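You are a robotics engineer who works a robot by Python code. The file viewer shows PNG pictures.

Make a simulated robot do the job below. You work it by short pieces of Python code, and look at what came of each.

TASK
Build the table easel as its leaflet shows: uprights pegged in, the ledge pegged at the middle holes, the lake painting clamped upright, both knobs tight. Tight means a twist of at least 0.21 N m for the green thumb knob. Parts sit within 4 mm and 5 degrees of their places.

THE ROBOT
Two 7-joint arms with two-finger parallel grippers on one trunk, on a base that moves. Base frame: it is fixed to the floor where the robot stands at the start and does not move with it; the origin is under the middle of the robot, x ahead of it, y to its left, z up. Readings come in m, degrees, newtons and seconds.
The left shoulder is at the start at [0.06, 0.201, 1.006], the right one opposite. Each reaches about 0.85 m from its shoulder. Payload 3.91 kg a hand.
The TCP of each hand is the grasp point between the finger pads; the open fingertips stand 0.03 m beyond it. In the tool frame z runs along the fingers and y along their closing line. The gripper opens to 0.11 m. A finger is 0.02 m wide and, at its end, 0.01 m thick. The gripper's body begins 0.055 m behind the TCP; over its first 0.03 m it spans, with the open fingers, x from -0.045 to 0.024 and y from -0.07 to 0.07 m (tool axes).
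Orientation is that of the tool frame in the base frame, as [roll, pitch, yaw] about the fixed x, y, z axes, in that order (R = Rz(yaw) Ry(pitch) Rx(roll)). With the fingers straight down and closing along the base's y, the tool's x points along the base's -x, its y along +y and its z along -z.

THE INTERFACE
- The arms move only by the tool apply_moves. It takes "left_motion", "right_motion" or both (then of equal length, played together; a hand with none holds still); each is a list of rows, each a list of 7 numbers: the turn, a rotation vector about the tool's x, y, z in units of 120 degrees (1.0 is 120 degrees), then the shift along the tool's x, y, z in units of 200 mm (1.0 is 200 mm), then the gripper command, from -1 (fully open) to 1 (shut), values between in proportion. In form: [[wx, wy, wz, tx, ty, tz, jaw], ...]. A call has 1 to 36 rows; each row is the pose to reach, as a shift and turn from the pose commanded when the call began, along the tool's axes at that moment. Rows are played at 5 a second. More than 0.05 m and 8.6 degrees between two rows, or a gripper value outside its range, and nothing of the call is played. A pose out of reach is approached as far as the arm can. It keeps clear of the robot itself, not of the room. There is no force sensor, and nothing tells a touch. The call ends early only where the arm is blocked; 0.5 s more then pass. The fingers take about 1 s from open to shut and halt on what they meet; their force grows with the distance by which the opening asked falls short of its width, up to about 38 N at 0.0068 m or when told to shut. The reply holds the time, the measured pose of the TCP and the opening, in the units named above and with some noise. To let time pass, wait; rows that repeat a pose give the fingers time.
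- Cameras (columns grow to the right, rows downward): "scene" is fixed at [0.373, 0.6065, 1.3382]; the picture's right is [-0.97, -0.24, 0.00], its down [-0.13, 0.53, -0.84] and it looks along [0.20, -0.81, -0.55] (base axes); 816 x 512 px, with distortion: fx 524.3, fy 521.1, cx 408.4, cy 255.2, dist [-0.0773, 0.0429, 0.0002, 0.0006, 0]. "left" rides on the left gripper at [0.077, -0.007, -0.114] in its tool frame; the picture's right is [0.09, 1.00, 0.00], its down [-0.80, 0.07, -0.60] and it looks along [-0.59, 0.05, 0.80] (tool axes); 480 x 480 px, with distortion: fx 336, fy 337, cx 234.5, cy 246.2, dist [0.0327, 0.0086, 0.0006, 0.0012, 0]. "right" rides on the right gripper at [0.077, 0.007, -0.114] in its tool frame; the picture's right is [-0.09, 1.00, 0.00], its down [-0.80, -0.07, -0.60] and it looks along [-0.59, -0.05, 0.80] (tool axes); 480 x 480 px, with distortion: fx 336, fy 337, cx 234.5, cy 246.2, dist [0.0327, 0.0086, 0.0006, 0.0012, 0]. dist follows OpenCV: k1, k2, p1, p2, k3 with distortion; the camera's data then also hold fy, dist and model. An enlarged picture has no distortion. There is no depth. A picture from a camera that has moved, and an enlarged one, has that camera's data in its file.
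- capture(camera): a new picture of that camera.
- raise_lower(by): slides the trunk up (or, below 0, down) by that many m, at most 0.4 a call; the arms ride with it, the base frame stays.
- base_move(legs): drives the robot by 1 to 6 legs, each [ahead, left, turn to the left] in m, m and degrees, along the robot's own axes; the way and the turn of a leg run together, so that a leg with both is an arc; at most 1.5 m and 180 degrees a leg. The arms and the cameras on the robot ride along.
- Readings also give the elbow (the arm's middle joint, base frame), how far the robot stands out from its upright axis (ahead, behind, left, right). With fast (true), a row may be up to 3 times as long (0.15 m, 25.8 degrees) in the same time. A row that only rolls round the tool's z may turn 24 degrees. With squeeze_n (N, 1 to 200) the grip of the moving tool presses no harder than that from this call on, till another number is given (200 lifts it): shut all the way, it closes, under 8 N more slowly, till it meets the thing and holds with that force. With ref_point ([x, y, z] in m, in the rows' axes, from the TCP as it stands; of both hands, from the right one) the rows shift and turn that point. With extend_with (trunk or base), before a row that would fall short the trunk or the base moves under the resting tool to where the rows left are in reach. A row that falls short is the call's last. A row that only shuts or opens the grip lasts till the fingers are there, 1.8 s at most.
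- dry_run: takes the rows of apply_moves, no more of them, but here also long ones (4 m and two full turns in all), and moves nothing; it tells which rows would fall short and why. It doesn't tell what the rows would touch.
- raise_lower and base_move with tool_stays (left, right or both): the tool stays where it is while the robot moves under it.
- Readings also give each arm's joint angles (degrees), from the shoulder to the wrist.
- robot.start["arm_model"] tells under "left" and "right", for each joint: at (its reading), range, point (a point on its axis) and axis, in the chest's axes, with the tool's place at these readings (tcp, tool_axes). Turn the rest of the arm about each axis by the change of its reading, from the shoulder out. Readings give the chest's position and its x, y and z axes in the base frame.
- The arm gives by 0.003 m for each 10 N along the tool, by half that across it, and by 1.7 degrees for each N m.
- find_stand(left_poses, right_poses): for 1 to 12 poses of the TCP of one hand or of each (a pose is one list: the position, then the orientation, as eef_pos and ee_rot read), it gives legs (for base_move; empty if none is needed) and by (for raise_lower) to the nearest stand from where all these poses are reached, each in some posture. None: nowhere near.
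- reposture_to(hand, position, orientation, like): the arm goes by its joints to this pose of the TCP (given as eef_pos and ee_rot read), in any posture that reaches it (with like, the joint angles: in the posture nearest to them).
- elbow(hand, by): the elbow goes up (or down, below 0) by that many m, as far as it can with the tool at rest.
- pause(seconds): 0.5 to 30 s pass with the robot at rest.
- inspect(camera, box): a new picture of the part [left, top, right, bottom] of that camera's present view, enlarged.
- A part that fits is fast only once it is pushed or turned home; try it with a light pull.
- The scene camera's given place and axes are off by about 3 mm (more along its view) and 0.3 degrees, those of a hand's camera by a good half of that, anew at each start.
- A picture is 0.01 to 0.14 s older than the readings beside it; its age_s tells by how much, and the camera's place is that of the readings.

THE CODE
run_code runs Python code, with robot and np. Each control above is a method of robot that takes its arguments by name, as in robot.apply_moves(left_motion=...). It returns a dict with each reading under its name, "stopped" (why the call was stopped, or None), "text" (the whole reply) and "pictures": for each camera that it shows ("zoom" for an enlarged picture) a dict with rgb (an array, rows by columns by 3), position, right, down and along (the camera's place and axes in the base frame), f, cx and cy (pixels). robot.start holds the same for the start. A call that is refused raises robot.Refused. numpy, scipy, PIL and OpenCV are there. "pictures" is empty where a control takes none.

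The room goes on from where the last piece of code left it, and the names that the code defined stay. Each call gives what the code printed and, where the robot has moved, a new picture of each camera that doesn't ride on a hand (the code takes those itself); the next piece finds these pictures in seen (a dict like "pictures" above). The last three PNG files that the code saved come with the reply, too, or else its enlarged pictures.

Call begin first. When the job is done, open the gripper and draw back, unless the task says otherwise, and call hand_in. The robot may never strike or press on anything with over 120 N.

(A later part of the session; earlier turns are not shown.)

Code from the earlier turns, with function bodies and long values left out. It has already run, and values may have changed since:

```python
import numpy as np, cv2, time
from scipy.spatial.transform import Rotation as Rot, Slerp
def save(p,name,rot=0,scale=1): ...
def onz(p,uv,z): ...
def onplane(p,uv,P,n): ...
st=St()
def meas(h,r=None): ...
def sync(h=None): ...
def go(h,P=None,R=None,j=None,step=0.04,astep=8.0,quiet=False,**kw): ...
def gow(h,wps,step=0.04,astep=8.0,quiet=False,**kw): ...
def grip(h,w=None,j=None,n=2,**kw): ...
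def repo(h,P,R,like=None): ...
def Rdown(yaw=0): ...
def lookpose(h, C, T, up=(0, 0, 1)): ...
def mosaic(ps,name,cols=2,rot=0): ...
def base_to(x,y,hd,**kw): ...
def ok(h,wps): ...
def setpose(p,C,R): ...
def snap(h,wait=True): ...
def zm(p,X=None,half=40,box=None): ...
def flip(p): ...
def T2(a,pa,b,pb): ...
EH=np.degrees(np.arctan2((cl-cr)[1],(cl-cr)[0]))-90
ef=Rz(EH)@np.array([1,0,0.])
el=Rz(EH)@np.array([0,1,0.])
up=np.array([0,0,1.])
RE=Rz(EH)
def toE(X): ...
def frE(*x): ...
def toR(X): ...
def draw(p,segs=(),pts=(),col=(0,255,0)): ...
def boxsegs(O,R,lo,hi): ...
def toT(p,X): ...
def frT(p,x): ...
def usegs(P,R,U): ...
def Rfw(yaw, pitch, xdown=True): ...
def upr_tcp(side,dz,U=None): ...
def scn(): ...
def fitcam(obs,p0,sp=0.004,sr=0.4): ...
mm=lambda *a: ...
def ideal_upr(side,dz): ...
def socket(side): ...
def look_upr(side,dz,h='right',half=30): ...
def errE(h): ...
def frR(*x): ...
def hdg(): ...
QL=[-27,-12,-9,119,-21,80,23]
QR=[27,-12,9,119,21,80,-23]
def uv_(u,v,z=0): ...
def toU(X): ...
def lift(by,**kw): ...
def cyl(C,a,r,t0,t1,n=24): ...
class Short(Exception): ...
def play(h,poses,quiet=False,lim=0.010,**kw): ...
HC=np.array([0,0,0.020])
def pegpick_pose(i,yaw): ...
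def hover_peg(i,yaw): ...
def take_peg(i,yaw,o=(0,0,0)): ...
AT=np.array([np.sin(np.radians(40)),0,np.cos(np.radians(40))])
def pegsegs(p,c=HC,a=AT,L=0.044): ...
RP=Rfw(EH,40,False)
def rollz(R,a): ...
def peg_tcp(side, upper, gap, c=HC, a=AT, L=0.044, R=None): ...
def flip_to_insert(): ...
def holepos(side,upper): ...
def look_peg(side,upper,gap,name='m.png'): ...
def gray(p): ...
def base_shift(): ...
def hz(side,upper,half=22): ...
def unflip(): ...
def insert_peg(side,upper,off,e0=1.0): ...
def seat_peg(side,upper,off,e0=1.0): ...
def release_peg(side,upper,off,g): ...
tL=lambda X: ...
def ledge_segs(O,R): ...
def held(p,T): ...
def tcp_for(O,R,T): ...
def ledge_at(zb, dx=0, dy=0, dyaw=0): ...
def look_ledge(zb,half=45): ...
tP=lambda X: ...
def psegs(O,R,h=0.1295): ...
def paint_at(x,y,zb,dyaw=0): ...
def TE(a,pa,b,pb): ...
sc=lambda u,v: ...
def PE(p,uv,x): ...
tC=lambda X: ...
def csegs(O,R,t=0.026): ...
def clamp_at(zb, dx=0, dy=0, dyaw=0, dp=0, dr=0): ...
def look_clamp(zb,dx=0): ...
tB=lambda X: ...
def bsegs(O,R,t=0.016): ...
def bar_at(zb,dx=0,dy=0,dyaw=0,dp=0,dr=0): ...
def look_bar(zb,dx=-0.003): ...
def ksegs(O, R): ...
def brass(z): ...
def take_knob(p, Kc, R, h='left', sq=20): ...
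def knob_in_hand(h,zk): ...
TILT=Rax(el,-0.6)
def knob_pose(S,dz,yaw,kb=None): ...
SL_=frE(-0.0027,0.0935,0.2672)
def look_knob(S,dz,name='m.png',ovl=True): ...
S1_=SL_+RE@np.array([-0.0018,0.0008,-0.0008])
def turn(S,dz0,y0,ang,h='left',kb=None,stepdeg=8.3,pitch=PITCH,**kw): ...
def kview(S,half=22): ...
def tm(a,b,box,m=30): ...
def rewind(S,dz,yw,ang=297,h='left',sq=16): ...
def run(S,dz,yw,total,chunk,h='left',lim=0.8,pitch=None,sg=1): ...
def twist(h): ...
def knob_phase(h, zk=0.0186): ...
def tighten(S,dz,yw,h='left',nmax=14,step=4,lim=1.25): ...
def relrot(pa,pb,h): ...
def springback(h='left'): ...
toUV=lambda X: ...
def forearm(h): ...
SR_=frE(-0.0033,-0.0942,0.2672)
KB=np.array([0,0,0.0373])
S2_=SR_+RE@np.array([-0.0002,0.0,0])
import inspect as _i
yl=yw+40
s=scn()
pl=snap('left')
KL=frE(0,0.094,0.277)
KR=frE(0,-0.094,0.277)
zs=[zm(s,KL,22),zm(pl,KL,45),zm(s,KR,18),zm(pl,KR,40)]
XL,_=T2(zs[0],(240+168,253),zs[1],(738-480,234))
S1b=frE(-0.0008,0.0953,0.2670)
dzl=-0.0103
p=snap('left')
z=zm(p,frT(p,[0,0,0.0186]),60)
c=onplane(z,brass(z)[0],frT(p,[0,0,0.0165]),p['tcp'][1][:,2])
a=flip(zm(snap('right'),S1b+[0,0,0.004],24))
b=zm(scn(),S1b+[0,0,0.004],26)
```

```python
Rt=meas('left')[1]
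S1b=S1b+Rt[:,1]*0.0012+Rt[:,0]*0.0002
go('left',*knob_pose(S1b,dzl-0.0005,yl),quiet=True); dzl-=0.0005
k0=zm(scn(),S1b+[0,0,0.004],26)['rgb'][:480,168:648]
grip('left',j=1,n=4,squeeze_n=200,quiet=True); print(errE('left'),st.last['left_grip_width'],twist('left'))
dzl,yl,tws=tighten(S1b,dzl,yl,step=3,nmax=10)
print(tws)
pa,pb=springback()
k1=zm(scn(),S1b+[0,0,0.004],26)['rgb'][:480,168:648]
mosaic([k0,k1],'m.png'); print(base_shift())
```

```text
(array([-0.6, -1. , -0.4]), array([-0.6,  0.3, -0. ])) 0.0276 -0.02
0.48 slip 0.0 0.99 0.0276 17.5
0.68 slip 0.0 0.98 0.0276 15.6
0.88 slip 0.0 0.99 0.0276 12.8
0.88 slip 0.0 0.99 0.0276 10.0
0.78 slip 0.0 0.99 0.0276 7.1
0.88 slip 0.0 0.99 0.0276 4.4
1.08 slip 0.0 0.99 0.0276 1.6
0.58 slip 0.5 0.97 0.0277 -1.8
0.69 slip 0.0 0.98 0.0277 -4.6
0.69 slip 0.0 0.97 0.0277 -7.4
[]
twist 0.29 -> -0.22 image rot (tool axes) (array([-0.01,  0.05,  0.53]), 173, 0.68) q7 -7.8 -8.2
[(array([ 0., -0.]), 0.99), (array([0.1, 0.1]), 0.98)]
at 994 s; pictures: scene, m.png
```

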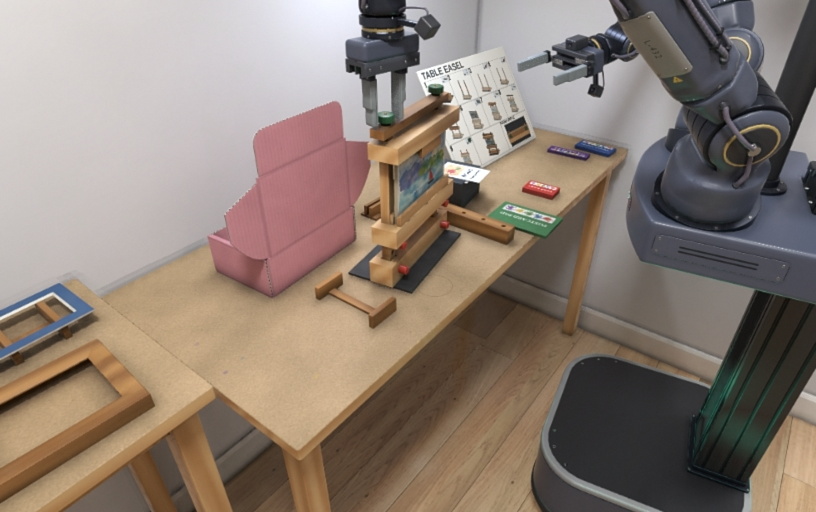

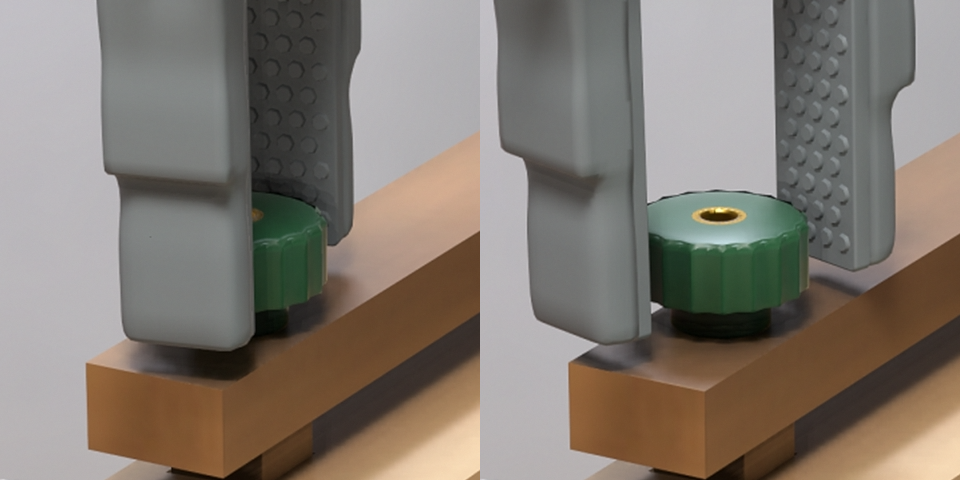

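```python
def holdtest(S,dz,yw,nstep=3,step=3,h='left'):
    t00=np.mean([ (robot_pause(0.5), twist(h))[1] for _ in range(3)])
    grip(h,j=1,n=4,squeeze_n=200,quiet=True); print('open twist',round(t00,2),'gripped',twist(h),st.last[h+'_grip_width'])
    dz,yw,tws=tighten(S,dz,yw,step=step,nmax=nstep)
    log=[]
    for i in range(8):
        robot_pause(1.0); log.append((twist(h),st.last[h+'_joint angles'][6]))
    print(log)
    springback()
    return dz,yw
def robot_pause(s):
    r=robot.pause(seconds=s); st.last=r; return r
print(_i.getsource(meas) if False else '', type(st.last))
dzl,yl=holdtest(S1b,dzl,yl)
```

```text
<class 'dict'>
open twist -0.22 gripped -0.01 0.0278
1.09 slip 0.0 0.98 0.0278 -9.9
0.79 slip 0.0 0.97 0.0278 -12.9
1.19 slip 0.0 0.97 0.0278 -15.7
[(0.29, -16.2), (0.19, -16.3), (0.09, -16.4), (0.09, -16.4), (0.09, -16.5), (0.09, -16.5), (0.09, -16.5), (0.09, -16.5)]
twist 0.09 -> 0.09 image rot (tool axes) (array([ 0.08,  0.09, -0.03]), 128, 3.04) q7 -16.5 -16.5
at 1009 s; pictures: scene, 1718_zoom.png, 1721_zoom.png, 1724_zoom.png
```

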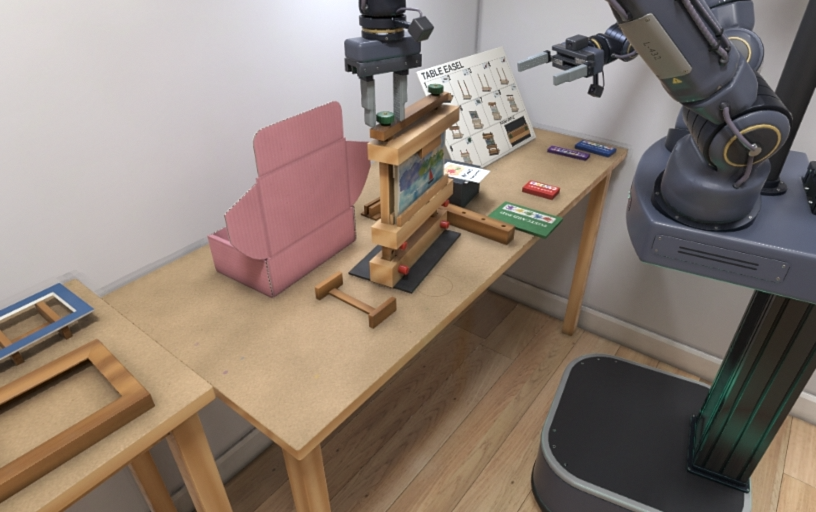

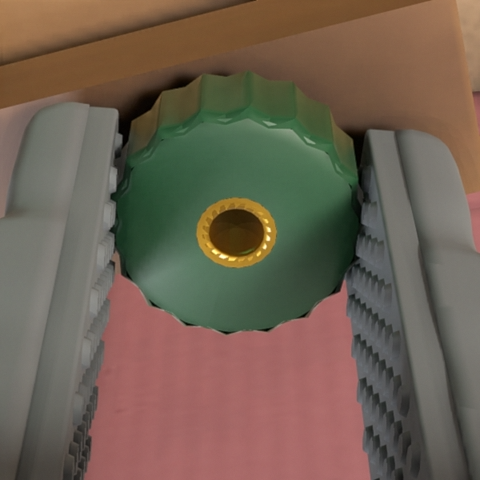

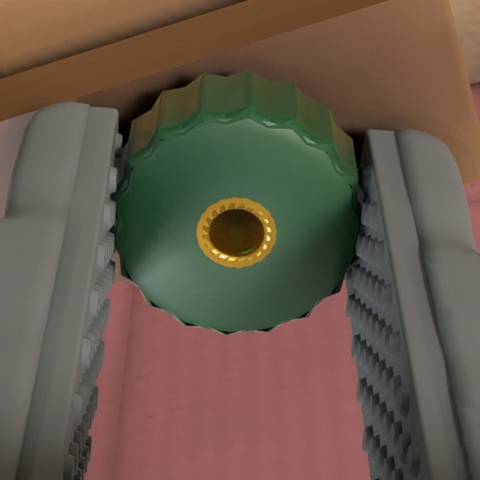

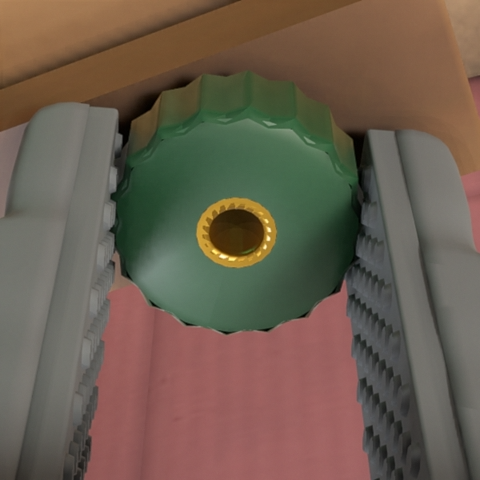

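```python
ts=[]
for i in range(8):
    dzl,yl,o_=turn(S1b,dzl,yl,3,pitch=0); q=st.last['left_joint angles'][6]; t=twist('left'); p=snap('left',wait=False); ts.append((t,twist('left'),q,st.last['left_joint angles'][6]))
print(ts); print(np.mean([t[0] for t in ts]), st.last['left_grip_width'])
```

```text
[(0.29, 0.29, -19.3, -19.3), (-0.11, -0.11, -22.3, -22.3), (0.09, 0.09, -25.2, -25.2), (0.19, 0.19, -27.9, -27.9), (0.09, 0.09, -30.9, -30.9), (-0.01, -0.01, -33.9, -33.9), (0.09, 0.09, -36.5, -36.5), (-0.01, -0.01, -39.5, -39.5)]
0.0775 0.044
at 1013 s; pictures: scene
```

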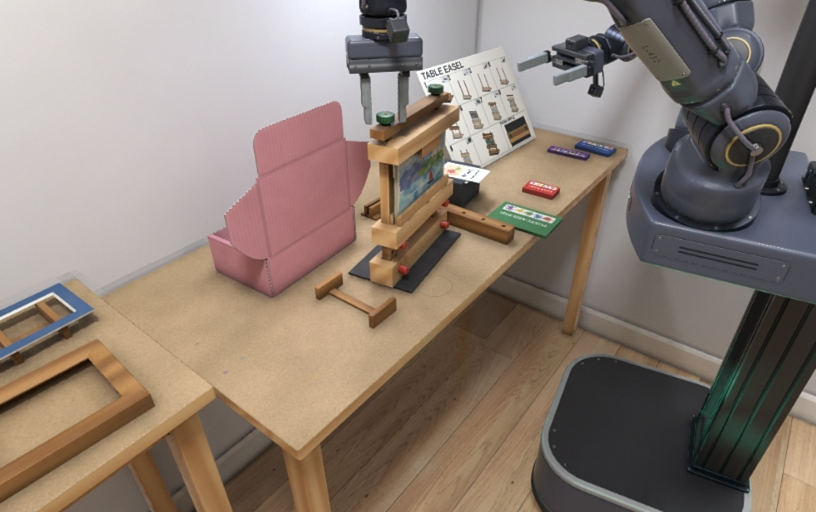

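```python
go('left',*knob_pose(S1b,dzl+0.06,yl),quiet=True)
go('left',*knob_pose(S1b,dzl+0.06,EH),quiet=True)
Pl=frE(-0.20,0.26,0.36)
go('left',Pl,Rdown(EH),j=-1,quiet=True); print(errE('left'),st.last['left_joint angles'],st.last['left_grip_width'])
mosaic([hz(1,False)[:480,10:490],hz(-1,False)[:480,10:490],hz(1,True)[:480,10:490],hz(-1,True)[:480,10:490]],'m.png')
pr=snap('right'); save(flip(pr),'r.png')
print(st.last['right_joint angles']); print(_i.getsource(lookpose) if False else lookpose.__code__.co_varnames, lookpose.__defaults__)
```

```text
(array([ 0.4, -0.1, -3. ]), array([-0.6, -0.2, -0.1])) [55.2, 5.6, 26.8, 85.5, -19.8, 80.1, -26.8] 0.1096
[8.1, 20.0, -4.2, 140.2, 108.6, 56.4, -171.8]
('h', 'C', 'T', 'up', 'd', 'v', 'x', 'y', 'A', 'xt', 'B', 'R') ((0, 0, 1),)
at 1018 s; pictures: scene, m.png, r.png
```

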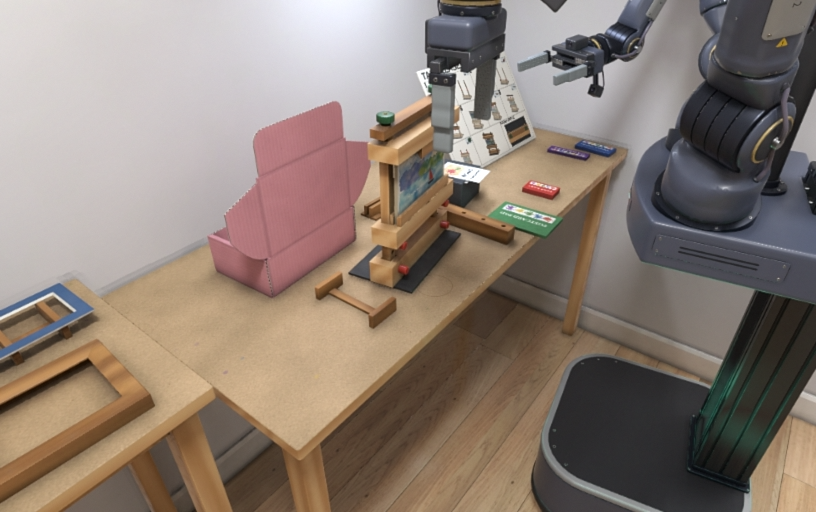

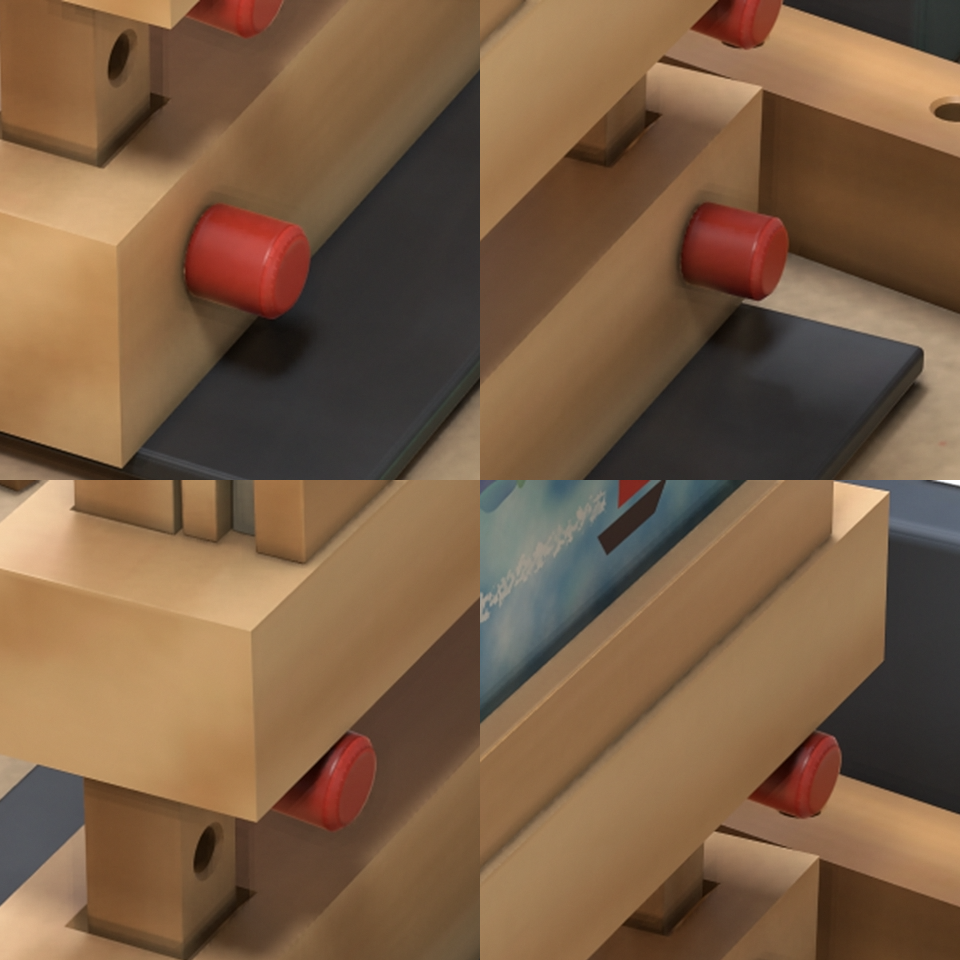

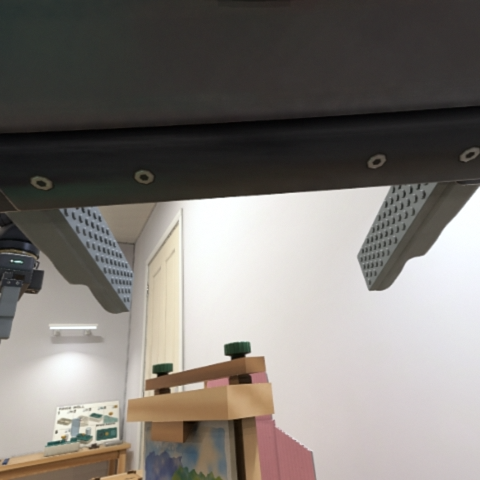

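```python
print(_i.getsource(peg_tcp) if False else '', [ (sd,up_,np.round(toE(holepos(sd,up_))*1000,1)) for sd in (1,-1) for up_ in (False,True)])
s=scn(); Z={}
ims=[]
for sd in (1,-1):
    for up_ in (False,True):
        z=zm(s,holepos(sd,up_)-ef*0.012,14); Z[sd,up_]=z
        H=holepos(sd,up_); segs=[]
        for d in (0,0.016):
            th=np.linspace(0,2*np.pi,33); pts=[H-ef*d+0.008*(np.cos(t)*el+np.sin(t)*up) for t in th]; segs+=list(zip(pts[:-1],pts[1:]))
        ims.append(draw(z,segs,col=(255,255,0))['rgb'][:480,168:648])
mosaic(ims,'m.png')
print(RP@np.eye(3), np.round(RP.T@RE,2))
```

```text
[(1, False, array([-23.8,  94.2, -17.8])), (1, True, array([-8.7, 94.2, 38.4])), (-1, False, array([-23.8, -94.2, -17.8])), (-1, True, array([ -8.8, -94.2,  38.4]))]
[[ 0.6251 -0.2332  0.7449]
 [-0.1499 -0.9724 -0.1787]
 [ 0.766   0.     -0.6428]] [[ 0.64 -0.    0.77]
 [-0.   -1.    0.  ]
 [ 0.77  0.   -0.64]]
at 1018 s; pictures: m.png
```

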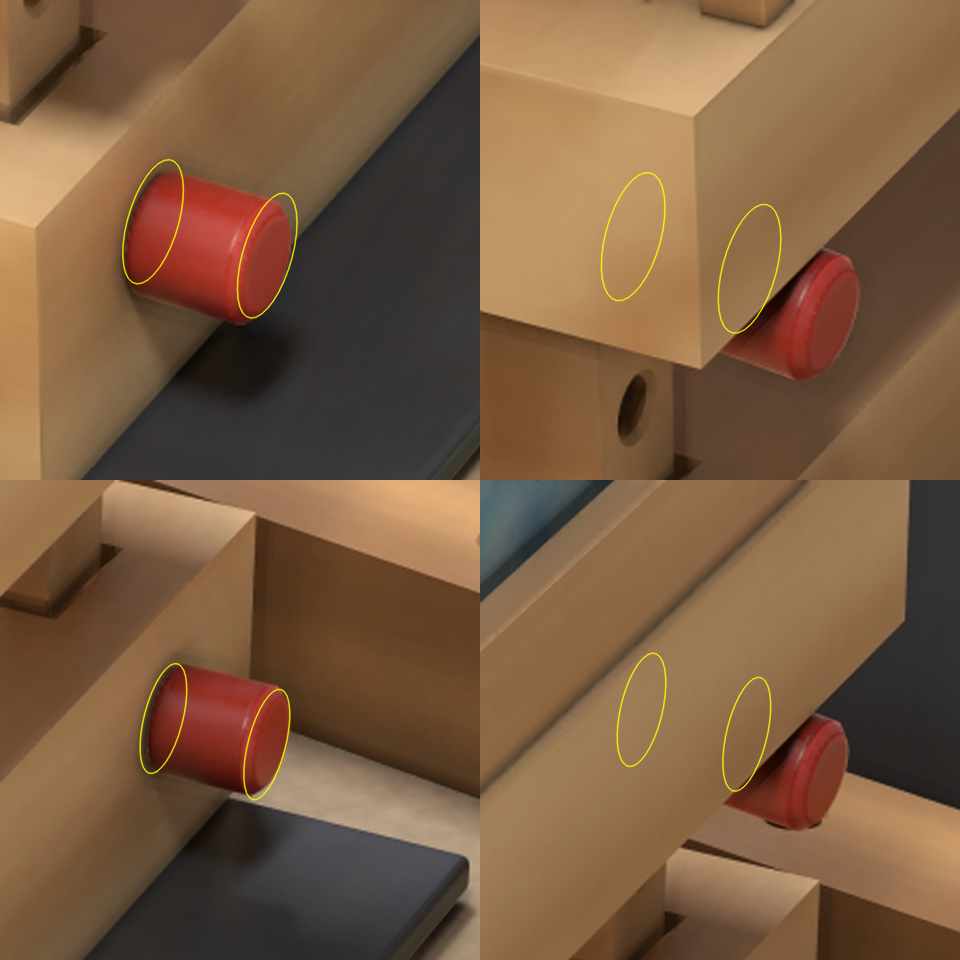

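```python
def pegface(sd,up_=True,s=None):
    s=scn() if s is None else s
    z=zm(s,holepos(sd,up_)-ef*0.016,14)
    hsv=cv2.cvtColor(z['rgb'].astype(np.uint8),cv2.COLOR_RGB2HSV).astype(float)
    m=(((hsv[...,0]<6)|(hsv[...,0]>170))&(hsv[...,1]>150)&(hsv[...,2]>70)).astype(np.uint8); m=cv2.morphologyEx(m,cv2.MORPH_OPEN,np.ones((5,5)))
    n,l,s_,c=cv2.connectedComponentsWithStats(m)
    if n<2: return None,z
    i=1+np.argmax(s_[1:,4]); pts=np.argwhere(l==i)[:,::-1]
    return (int(pts[:,0].max()),int(pts[:,1].max()),int(s_[i,4])),z
a=[pegface(1),pegface(-1)]; print([x[0] for x in a])
robot_pause(30)
b=[pegface(1),pegface(-1)]; print([x[0] for x in b])
mosaic([x[1]['rgb'][:480,168:648] for x in a+b],'m.png')
import os,glob
print(os.getcwd(), len(glob.glob('*.png')), sorted(glob.glob('*scene*'))[-10:])
```

```text
[(514, 363, 7237), (499, 347, 3256)]
[(514, 364, 7232), (499, 347, 3190)]
/workdir/runs/start0 9 []
at 1048 s; pictures: scene, m.png
```

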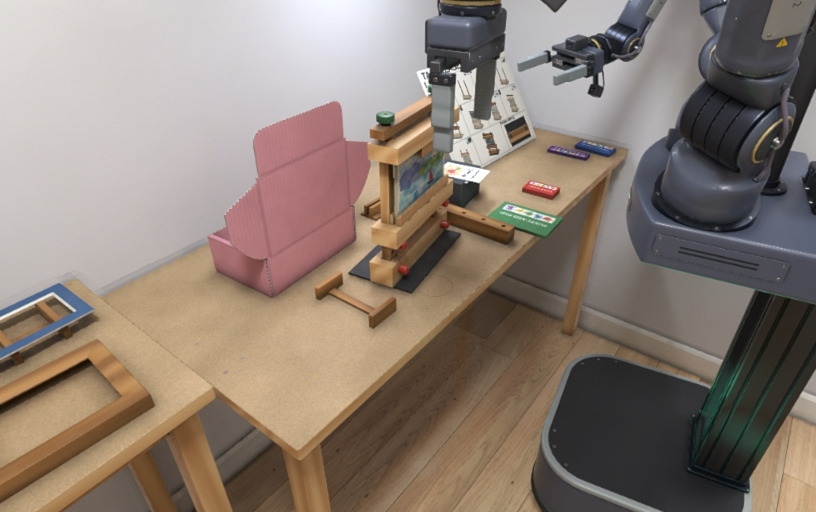

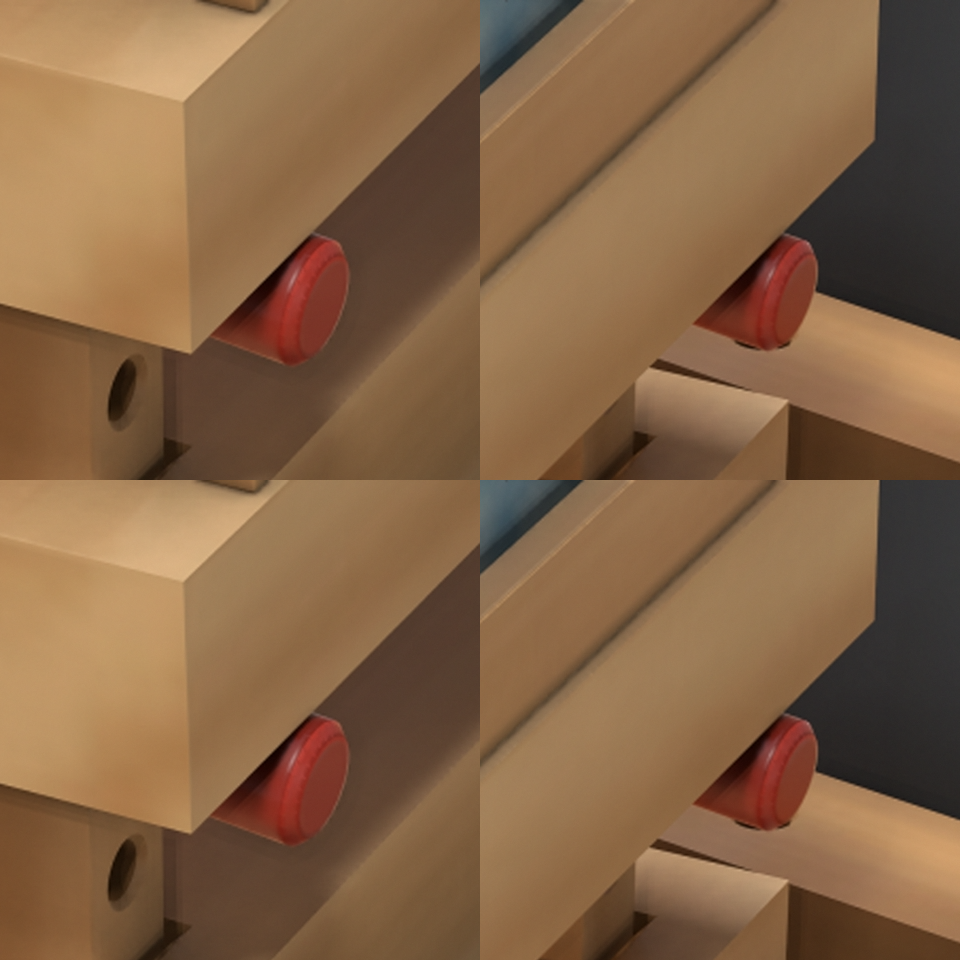

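```python
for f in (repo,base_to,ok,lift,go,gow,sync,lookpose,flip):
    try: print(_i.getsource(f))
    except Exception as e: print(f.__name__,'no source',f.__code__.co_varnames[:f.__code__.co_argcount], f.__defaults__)
print(QR,QL,HC,AT)
print({k:v for k,v in st.last.items() if k not in('pictures','text')})
def eul(R): return list(np.degrees(Rot.from_matrix(R).as_euler('xyz')))
def push_tcp(sd,xc,zc=0.037,R=None):
    R=RP if R is None else R
    return frE(xc,sd*0.0942,zc)-R@np.array([0.010,0,0.030])
print(toE(peg_tcp(1,True,-0.0245)), toE(push_tcp(1,-0.025)))
print(robot.find_stand(right_poses=[list(push_tcp(sd,x))+eul(RP) for sd in (1,-1) for x in (-0.025,-0.08)])['text'])
```

```text
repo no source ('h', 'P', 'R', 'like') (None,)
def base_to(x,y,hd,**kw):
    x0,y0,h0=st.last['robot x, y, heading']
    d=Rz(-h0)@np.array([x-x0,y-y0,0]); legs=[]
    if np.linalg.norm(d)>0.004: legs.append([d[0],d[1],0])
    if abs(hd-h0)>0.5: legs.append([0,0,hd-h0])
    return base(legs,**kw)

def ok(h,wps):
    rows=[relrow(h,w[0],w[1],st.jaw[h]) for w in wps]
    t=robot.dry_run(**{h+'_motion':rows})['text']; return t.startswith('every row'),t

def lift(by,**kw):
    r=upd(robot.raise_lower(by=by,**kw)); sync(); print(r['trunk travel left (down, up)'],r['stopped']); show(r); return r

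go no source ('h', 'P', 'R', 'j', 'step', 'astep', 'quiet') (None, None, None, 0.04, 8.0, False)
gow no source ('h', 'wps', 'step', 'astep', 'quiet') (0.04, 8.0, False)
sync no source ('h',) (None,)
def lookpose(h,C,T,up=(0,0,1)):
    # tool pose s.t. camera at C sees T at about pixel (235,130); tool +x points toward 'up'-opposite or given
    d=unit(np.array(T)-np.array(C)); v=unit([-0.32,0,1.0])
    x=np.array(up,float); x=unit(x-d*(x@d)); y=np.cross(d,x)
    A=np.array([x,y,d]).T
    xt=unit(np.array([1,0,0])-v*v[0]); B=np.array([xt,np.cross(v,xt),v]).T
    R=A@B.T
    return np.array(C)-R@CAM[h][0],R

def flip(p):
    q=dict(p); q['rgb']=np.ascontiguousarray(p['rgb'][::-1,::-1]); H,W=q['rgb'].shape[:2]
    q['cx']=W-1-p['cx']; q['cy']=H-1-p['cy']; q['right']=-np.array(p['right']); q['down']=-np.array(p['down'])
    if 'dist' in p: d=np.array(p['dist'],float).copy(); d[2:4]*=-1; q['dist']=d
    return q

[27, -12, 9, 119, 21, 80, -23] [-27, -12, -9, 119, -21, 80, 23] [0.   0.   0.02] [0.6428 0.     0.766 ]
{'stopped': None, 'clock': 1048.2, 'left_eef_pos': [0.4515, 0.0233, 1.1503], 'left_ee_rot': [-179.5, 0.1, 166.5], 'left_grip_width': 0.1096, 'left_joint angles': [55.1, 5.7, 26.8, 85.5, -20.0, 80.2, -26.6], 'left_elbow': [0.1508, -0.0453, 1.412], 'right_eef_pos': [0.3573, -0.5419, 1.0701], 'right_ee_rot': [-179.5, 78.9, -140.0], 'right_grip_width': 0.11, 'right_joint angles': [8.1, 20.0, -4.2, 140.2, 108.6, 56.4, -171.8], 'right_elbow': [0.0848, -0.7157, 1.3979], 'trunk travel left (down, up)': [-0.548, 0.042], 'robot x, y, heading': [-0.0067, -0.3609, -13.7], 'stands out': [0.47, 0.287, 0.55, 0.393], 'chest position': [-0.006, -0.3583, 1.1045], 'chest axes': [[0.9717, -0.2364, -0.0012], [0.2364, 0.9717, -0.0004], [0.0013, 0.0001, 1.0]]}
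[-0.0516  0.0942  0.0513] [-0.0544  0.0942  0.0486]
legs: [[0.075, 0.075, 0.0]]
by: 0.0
at 1048 s; pictures: scene
```

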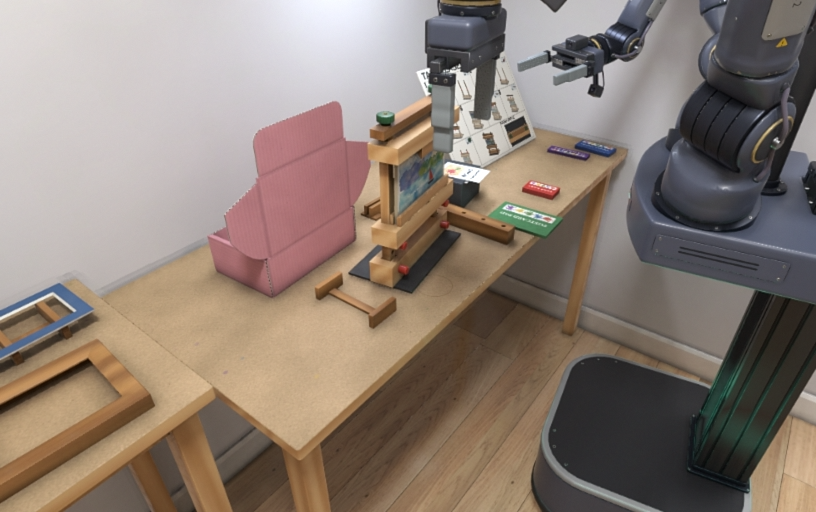

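```python
print(toE(frR(0.33,0.22,1.22)),toE(frR(0.33,-0.30,1.22)))
go('left',frR(0.33,0.25,1.22),Rdown(EH),quiet=True); print(st.last['left_joint angles'])
P,R=st.cmd['right'][:2]
Pn=frE(-0.22,-0.42,0.38); print(ok('right',[(Pn,R)]))
```

```text
[-0.2245 -0.002   0.4269] [-0.2265 -0.522   0.4269]
[42.0, -9.4, 47.8, 98.8, -12.8, 89.3, 5.9]
(True, 'every row is in reach')
at 1050 s; pictures: scene
```

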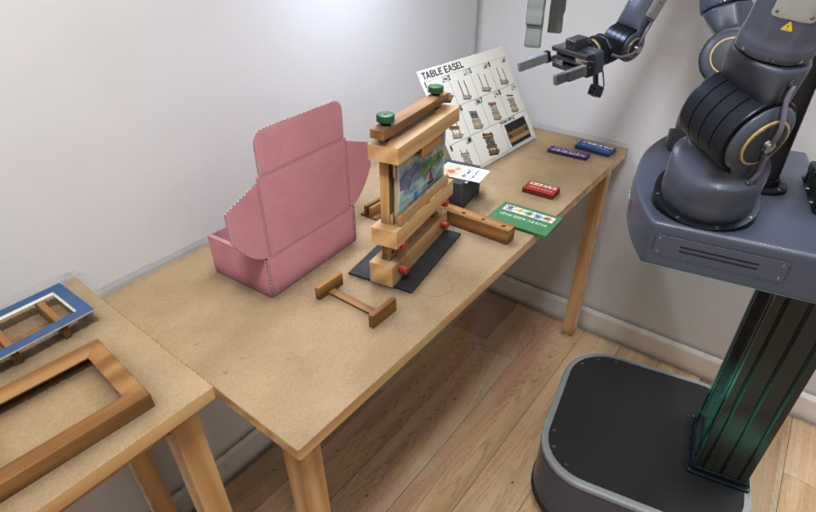

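```python
go('right',Pn,R,quiet=True); print(st.last['right_joint angles'])
repo('right',frR(0.33,-0.30,1.22),Rdown(EH+20),like=QR)
print(st.last['right_joint angles'],errE('right'))
```

```text
[19.0, -12.4, -14.4, 135.5, 68.1, 67.5, -130.8]
right: [ 0.2428 -0.7304  1.2209] [-179.8   -0.4 -173.6] w=0.11 err=[-0.1  0.1  0.9] rot=[-0.2  0.4 -0.1] q=[42.4, -9.3, 39.2, 96.7, -14.5, 89.4, -23.6]  t 1054.1 
[42.4, -9.3, 39.2, 96.7, -14.5, 89.4, -23.6] (array([-0.1,  0.1,  0.9]), array([-0.3,  0.3, -0.1]))
at 1054 s; pictures: scene
```

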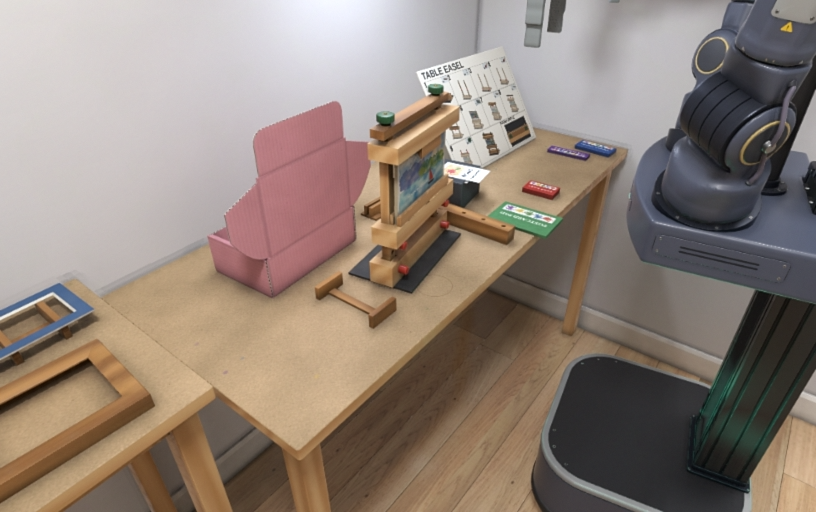

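```python
lift(-0.10)
B=frE(-0.575,0.02,0); print(B)
base_to(B[0],B[1],EH); sync()
print(st.last['robot x, y, heading'])
print(robot.find_stand(right_poses=[list(push_tcp(sd,x))+eul(RP) for sd in (1,-1) for x in (-0.025,-0.08)])['text'])
W0=push_tcp(-1,-0.11,0.09)
print(ok('right',[(W0+[0,0,0.1],RP),(W0,RP),(push_tcp(-1,-0.06),RP),(push_tcp(-1,-0.024),RP),(push_tcp(-1,-0.07),RP),(push_tcp(1,-0.07),RP),(push_tcp(1,-0.024),RP)]))
```

```text
[-0.448, 0.142] None
left: [ 0.3722 -0.1941  1.1234] [-179.6    0.2  166.4] w=0.1096 err=[0. 0. 0.] rot=[0. 0. 0.] q=[43.1, -9.5, 48.5, 99.0, -12.5, 88.9, 5.4] right: [ 0.242  -0.7289  1.1213] [-179.9   -0.3 -173.4] w=0.11 err=[0. 0. 0.] rot=[0. 0. 0.] q=[44.4, -9.5, 40.7, 96.9, -14.1, 89.0, -24.1]  t 1055.9 
[ 0.0304 -0.1222  0.7931]
[0.0317, -0.1212, -14.0] [0.38, 0.287, 0.339, 0.37] None
left: [0.4108 0.0417 1.1226] [-179.5    0.   166.2] w=0.1096 err=[0. 0. 0.] rot=[0. 0. 0.] q=[43.1, -9.4, 48.5, 99.0, -12.5, 89.0, 5.5] right: [ 0.278  -0.4928  1.1203] [-179.9   -0.2 -173.7] w=0.11 err=[0. 0. 0.] rot=[0. 0. 0.] q=[44.3, -9.5, 40.6, 97.1, -14.0, 88.9, -24.1]  t 1058.0 
[0.0317, -0.1212, -14.0]
legs: []
by: 0.0
(True, 'every row is in reach')
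at 1058 s; pictures: scene
```

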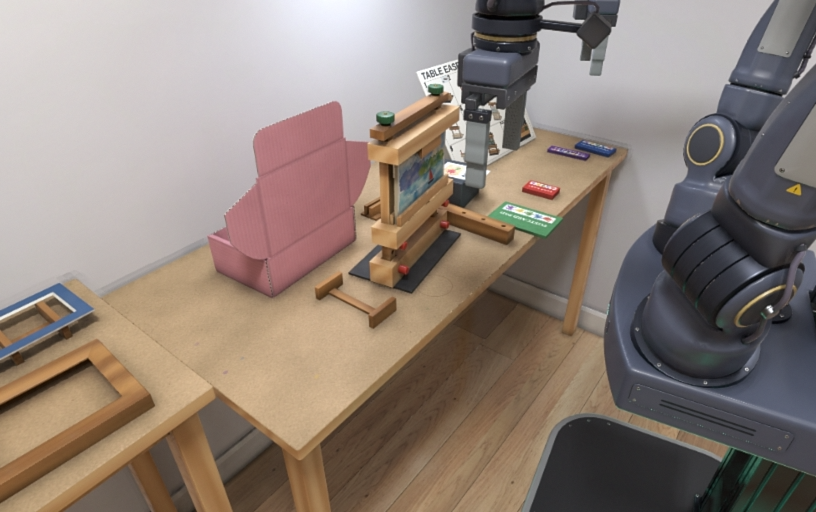

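```python
go('left',frR(0.30,0.30,1.15),Rdown(EH),quiet=True)
P=st.cmd['right'][0]
print(ok('right',[(P,Rdown(EH+100)),(P,Rdown(EH+180))]), ok('right',[(P,Rdown(EH-80)),(P,Rdown(EH-180))]))
go('right',P,Rdown(EH+100),j=1,quiet=True); print(st.last['right_joint angles'])
```

```text
(True, 'every row is in reach') (True, 'every row is in reach')
[32.3, -8.3, 30.8, 97.1, -15.9, 89.3, -102.1]
at 1062 s; pictures: scene
```

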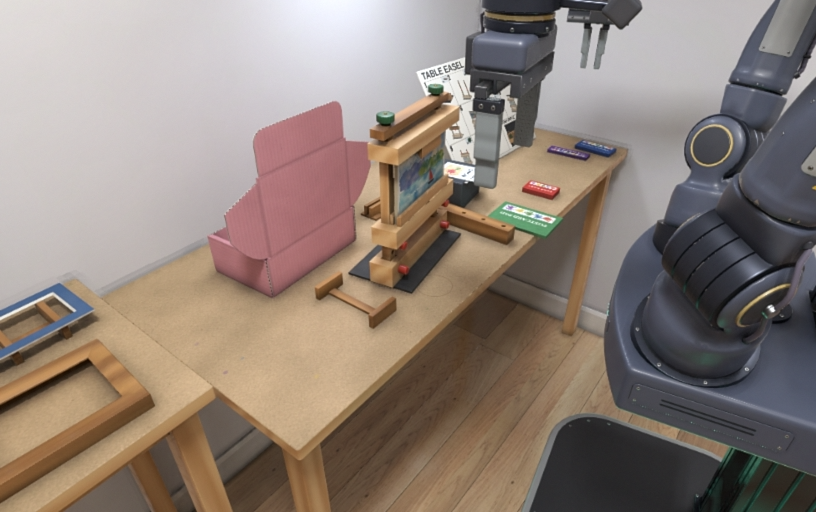

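```python
Pm=frE(-0.20,-0.12,0.26)
go('right',Pm,Rdown(EH+150),quiet=True); print(st.last['right_joint angles'])
print(ok('right',[(frE(-0.17,-0.094,0.20),RP),(push_tcp(-1,-0.10),RP)]))
go('right',frE(-0.17,-0.094,0.20),RP,quiet=True); print(st.last['right_joint angles'])
go('right',push_tcp(-1,-0.10),RP,quiet=True); print(st.last['right_joint angles'],errE('right'),st.last['right_grip_width'])
pr=snap('right'); z=zm(pr,holepos(-1,True)-ef*0.02,60)
mosaic([pr,z],'m.png')
```

```text
[16.5, 14.5, 49.3, 101.7, -28.0, 81.7, -110.0]
(True, 'every row is in reach')
[9.3, 10.6, 45.9, 136.8, -98.1, 45.1, -73.3]
[11.6, 48.4, 32.2, 135.5, -141.1, 65.2, -49.0] (array([-1.3, -0.8, -1.8]), array([-0. , -0.1, -0.1])) 0.0
at 1068 s; pictures: scene, m.png
```

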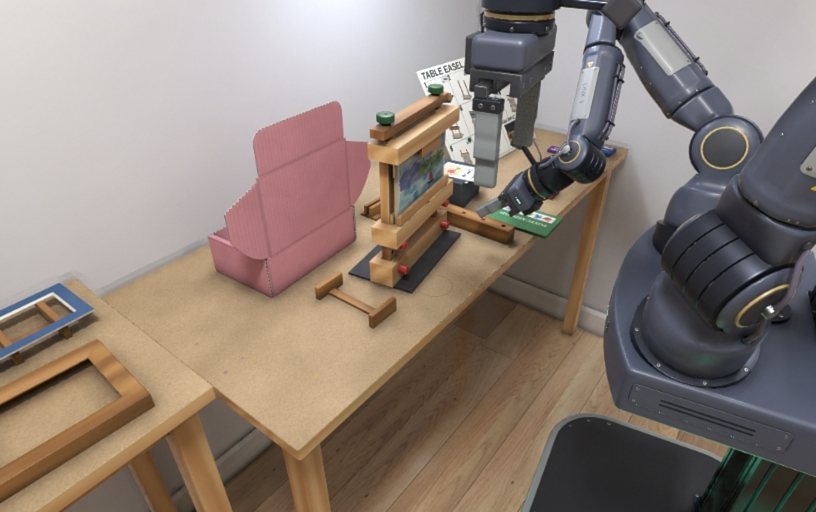

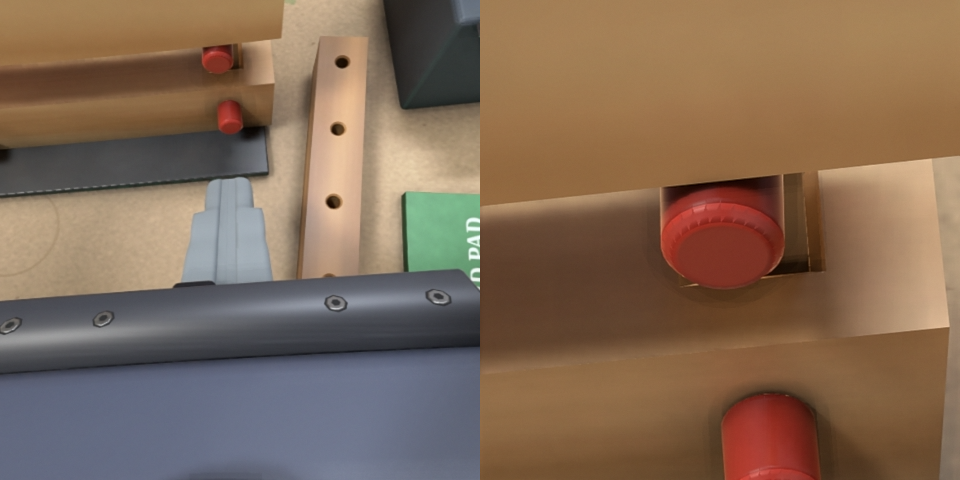

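```python
print('peg face',TE(z,(242,254),Z[-1,True],(823-480+168,776-480)))
print('ledge corner',TE(pr,(282,38.5),Z[-1,True],(904-480+168,621-480)))
print('lower peg face',TE(pr,(230.5,125.5),Z[-1,False],(268+168,745-480)))
print('left peg face on y',toE(onplane(Z[1,True],(831-480+168,317),frE(0,0.0942,0),el)))
print('left lower face on y',toE(onplane(Z[1,False],(264+168,262),frE(0,0.0942,0),el)))
go('right',push_tcp(-1,-0.05,0.036),RP,quiet=True); print(errE('right'))
def pushview(sd,name='m.png'):
    pr=snap('right'); a=zm(pr,holepos(sd,True)-ef*0.025,50); b=zm(scn(),holepos(sd,True)-ef*0.025,20)
    mosaic([a,b['rgb'][:480,168:648]],name); return a,b
a,b=pushview(-1)
```

```text
peg face (array([-37.5, -93.2,  34.6]), np.float64(0.93))
ledge corner (array([ -35.3, -125.3,   43.5]), np.float64(0.9))
lower peg face (array([-39.1, -95.6, -18.6]), np.float64(0.43))
left peg face on y [-0.0358  0.0942  0.0347]
left lower face on y [-0.0394  0.0942 -0.019 ]
(array([-1.9,  1.4,  0.5]), array([-0.1,  0. , -0.2]))
at 1070 s; pictures: scene, m.png
```

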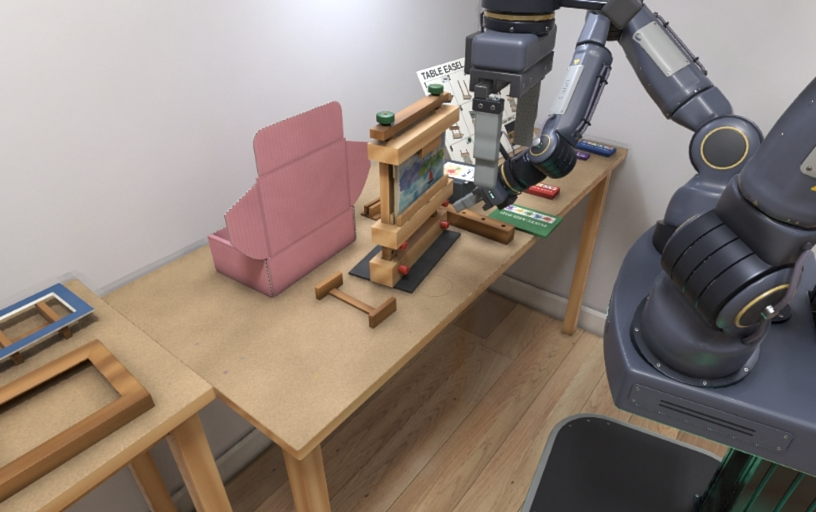

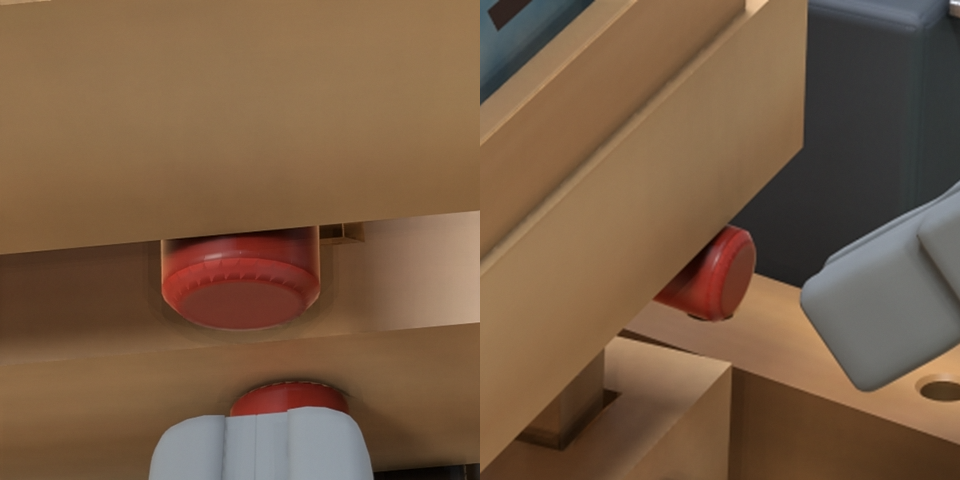

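```python
def RPp(a):
    a=np.radians(a); z=np.cos(a)*ef-np.sin(a)*up; y=-el; return np.array([np.cross(y,z),y,z]).T
print(np.round(RPp(40)-RP,3).max())
for a_ in (20,25):
    R_=RPp(a_); print(a_,ok('right',[(push_tcp(-1,-0.06,0.036,R_),R_),(push_tcp(-1,-0.022,0.036,R_),R_),(push_tcp(-1,-0.07,0.036,R_),R_),(push_tcp(1,-0.07,0.036,R_),R_),(push_tcp(1,-0.022,0.036,R_),R_)]))
print([(j['range']) for j in robot.start['arm_model']['right']['joints']] if 'joints' in robot.start['arm_model']['right'] else robot.start['arm_model']['right'])
print(st.last['right_joint angles'],toE(np.array(st.last['right_elbow'])))
```

```text
-0.0
20 (True, 'every row is in reach')
25 (True, 'every row is in reach')
{'at': [7.84, -5.8, 6.1, 108.92, -19.95, 76.98, 2.78], 'range': [[-129.0, 129.0], [-84.0, 118.0], [-147.0, 147.0], [2.0, 152.0], [-164.0, 164.0], [-115.0, 115.0], [-172.0, 172.0]], 'point': [[0.0588, -0.1456, -0.1508], [0.0586, -0.2006, 0.0005], [0.0484, -0.2338, 0.0957], [0.0244, -0.3113, 0.318], [0.1216, -0.3066, 0.2957], [0.3281, -0.2966, 0.2482], [0.3282, -0.2966, 0.1782]], 'axis': [[0.0013, 0.3422, -0.9396], [0.1359, 0.9309, 0.3392], [-0.1014, -0.3275, 0.9394], [0.0305, 0.9428, 0.3319], [0.9736, 0.0472, -0.2236], [-0.0486, 0.9988, -0.0007], [0.0017, -0.0006, -1.0]], 'slides': [False, False, False, False, False, False, False], 'tcp': [0.3285, -0.2967, 0.0432], 'tool_axes': [[-1.0, -0.0001, -0.0017], [-0.0001, 1.0, -0.0006], [0.0017, -0.0006, -1.0]]}
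[11.5, 48.7, 30.6, 126.2, -139.5, 57.4, -54.7] [-0.2703 -0.3079  0.4052]
at 1070 s; pictures: scene
```

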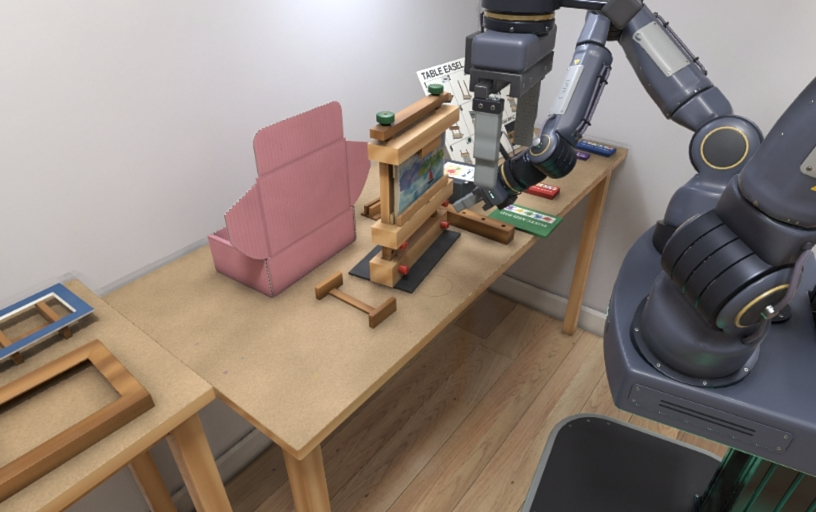

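```python
R20=RPp(20)
go('left',frR(0.27,0.36,1.22),Rdown(EH),quiet=True)
go('right',push_tcp(-1,-0.06,0.036,R20),R20,quiet=True); print(errE('right'),st.last['right_joint angles'])
go('right',push_tcp(-1,-0.041,0.036,R20),R20,quiet=True); print(errE('right'))
a,b=pushview(-1)
```

```text
(array([ 0.3, -0.3,  1.4]), array([-0.2, -0. ,  0.1])) [-5.4, 58.3, 6.0, 131.2, -163.8, 81.5, -23.9]
(array([-0.5,  0.5,  0.6]), array([-0.3,  0.2, -0.2]))
at 1073 s; pictures: scene, m.png
```

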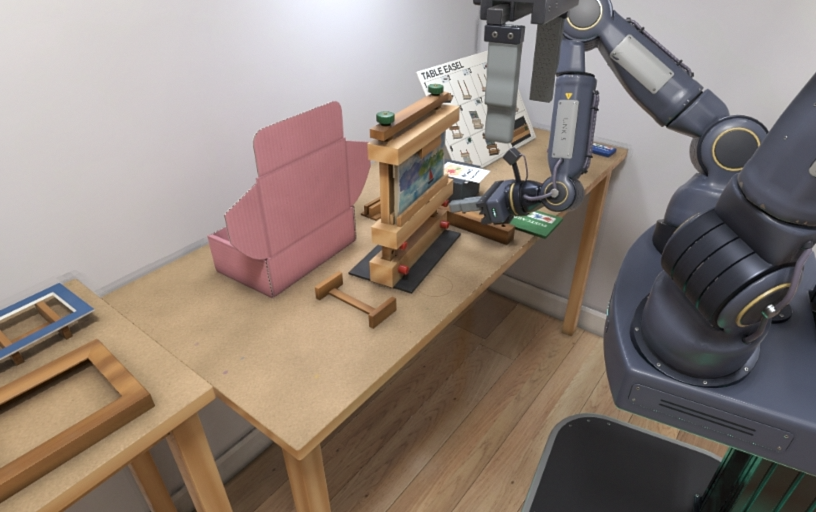

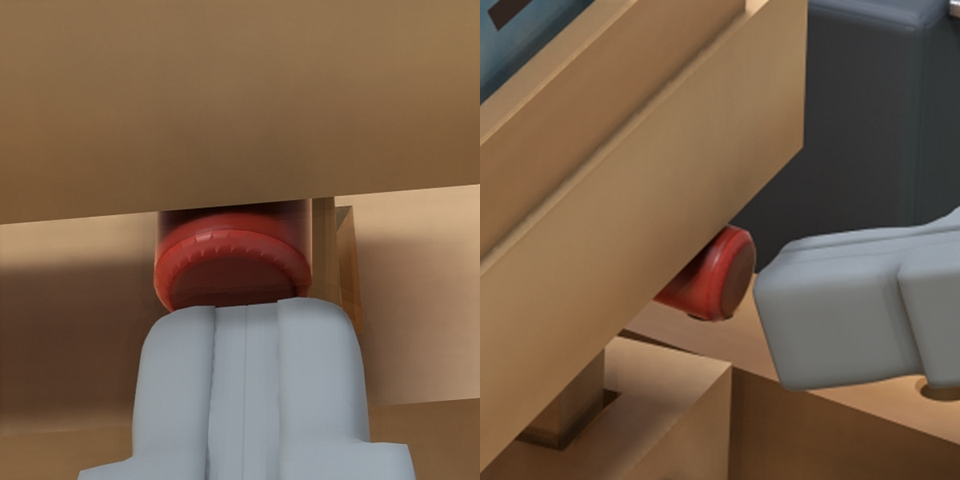

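```python
def push(sd,xs,zc=0.0358,dy=0.001,lim=-2.2):
    for x in xs:
        go('right',push_tcp(sd,x,zc,R20)+el*dy,R20,quiet=True); e=errE('right'); print(x,e)
        if e[0][0]<lim: print('stop'); break
    return x
x=push(-1,[-0.038,-0.035,-0.032,-0.029])
a,b=pushview(-1); print(base_shift())
```

```text
-0.038 (array([-1.2,  1.1, -1.5]), array([-0.3,  0.2,  0.1]))
-0.035 (array([-0.5,  0.3, -0.4]), array([-0.3,  0.2,  0.1]))
-0.032 (array([-3.5,  0. ,  1.3]), array([-0.3,  0.2,  0.1]))
stop
[(array([ 0., -0.]), 0.99), (array([0.1, 0.1]), 0.97)]
at 1076 s; pictures: scene, m.png
```

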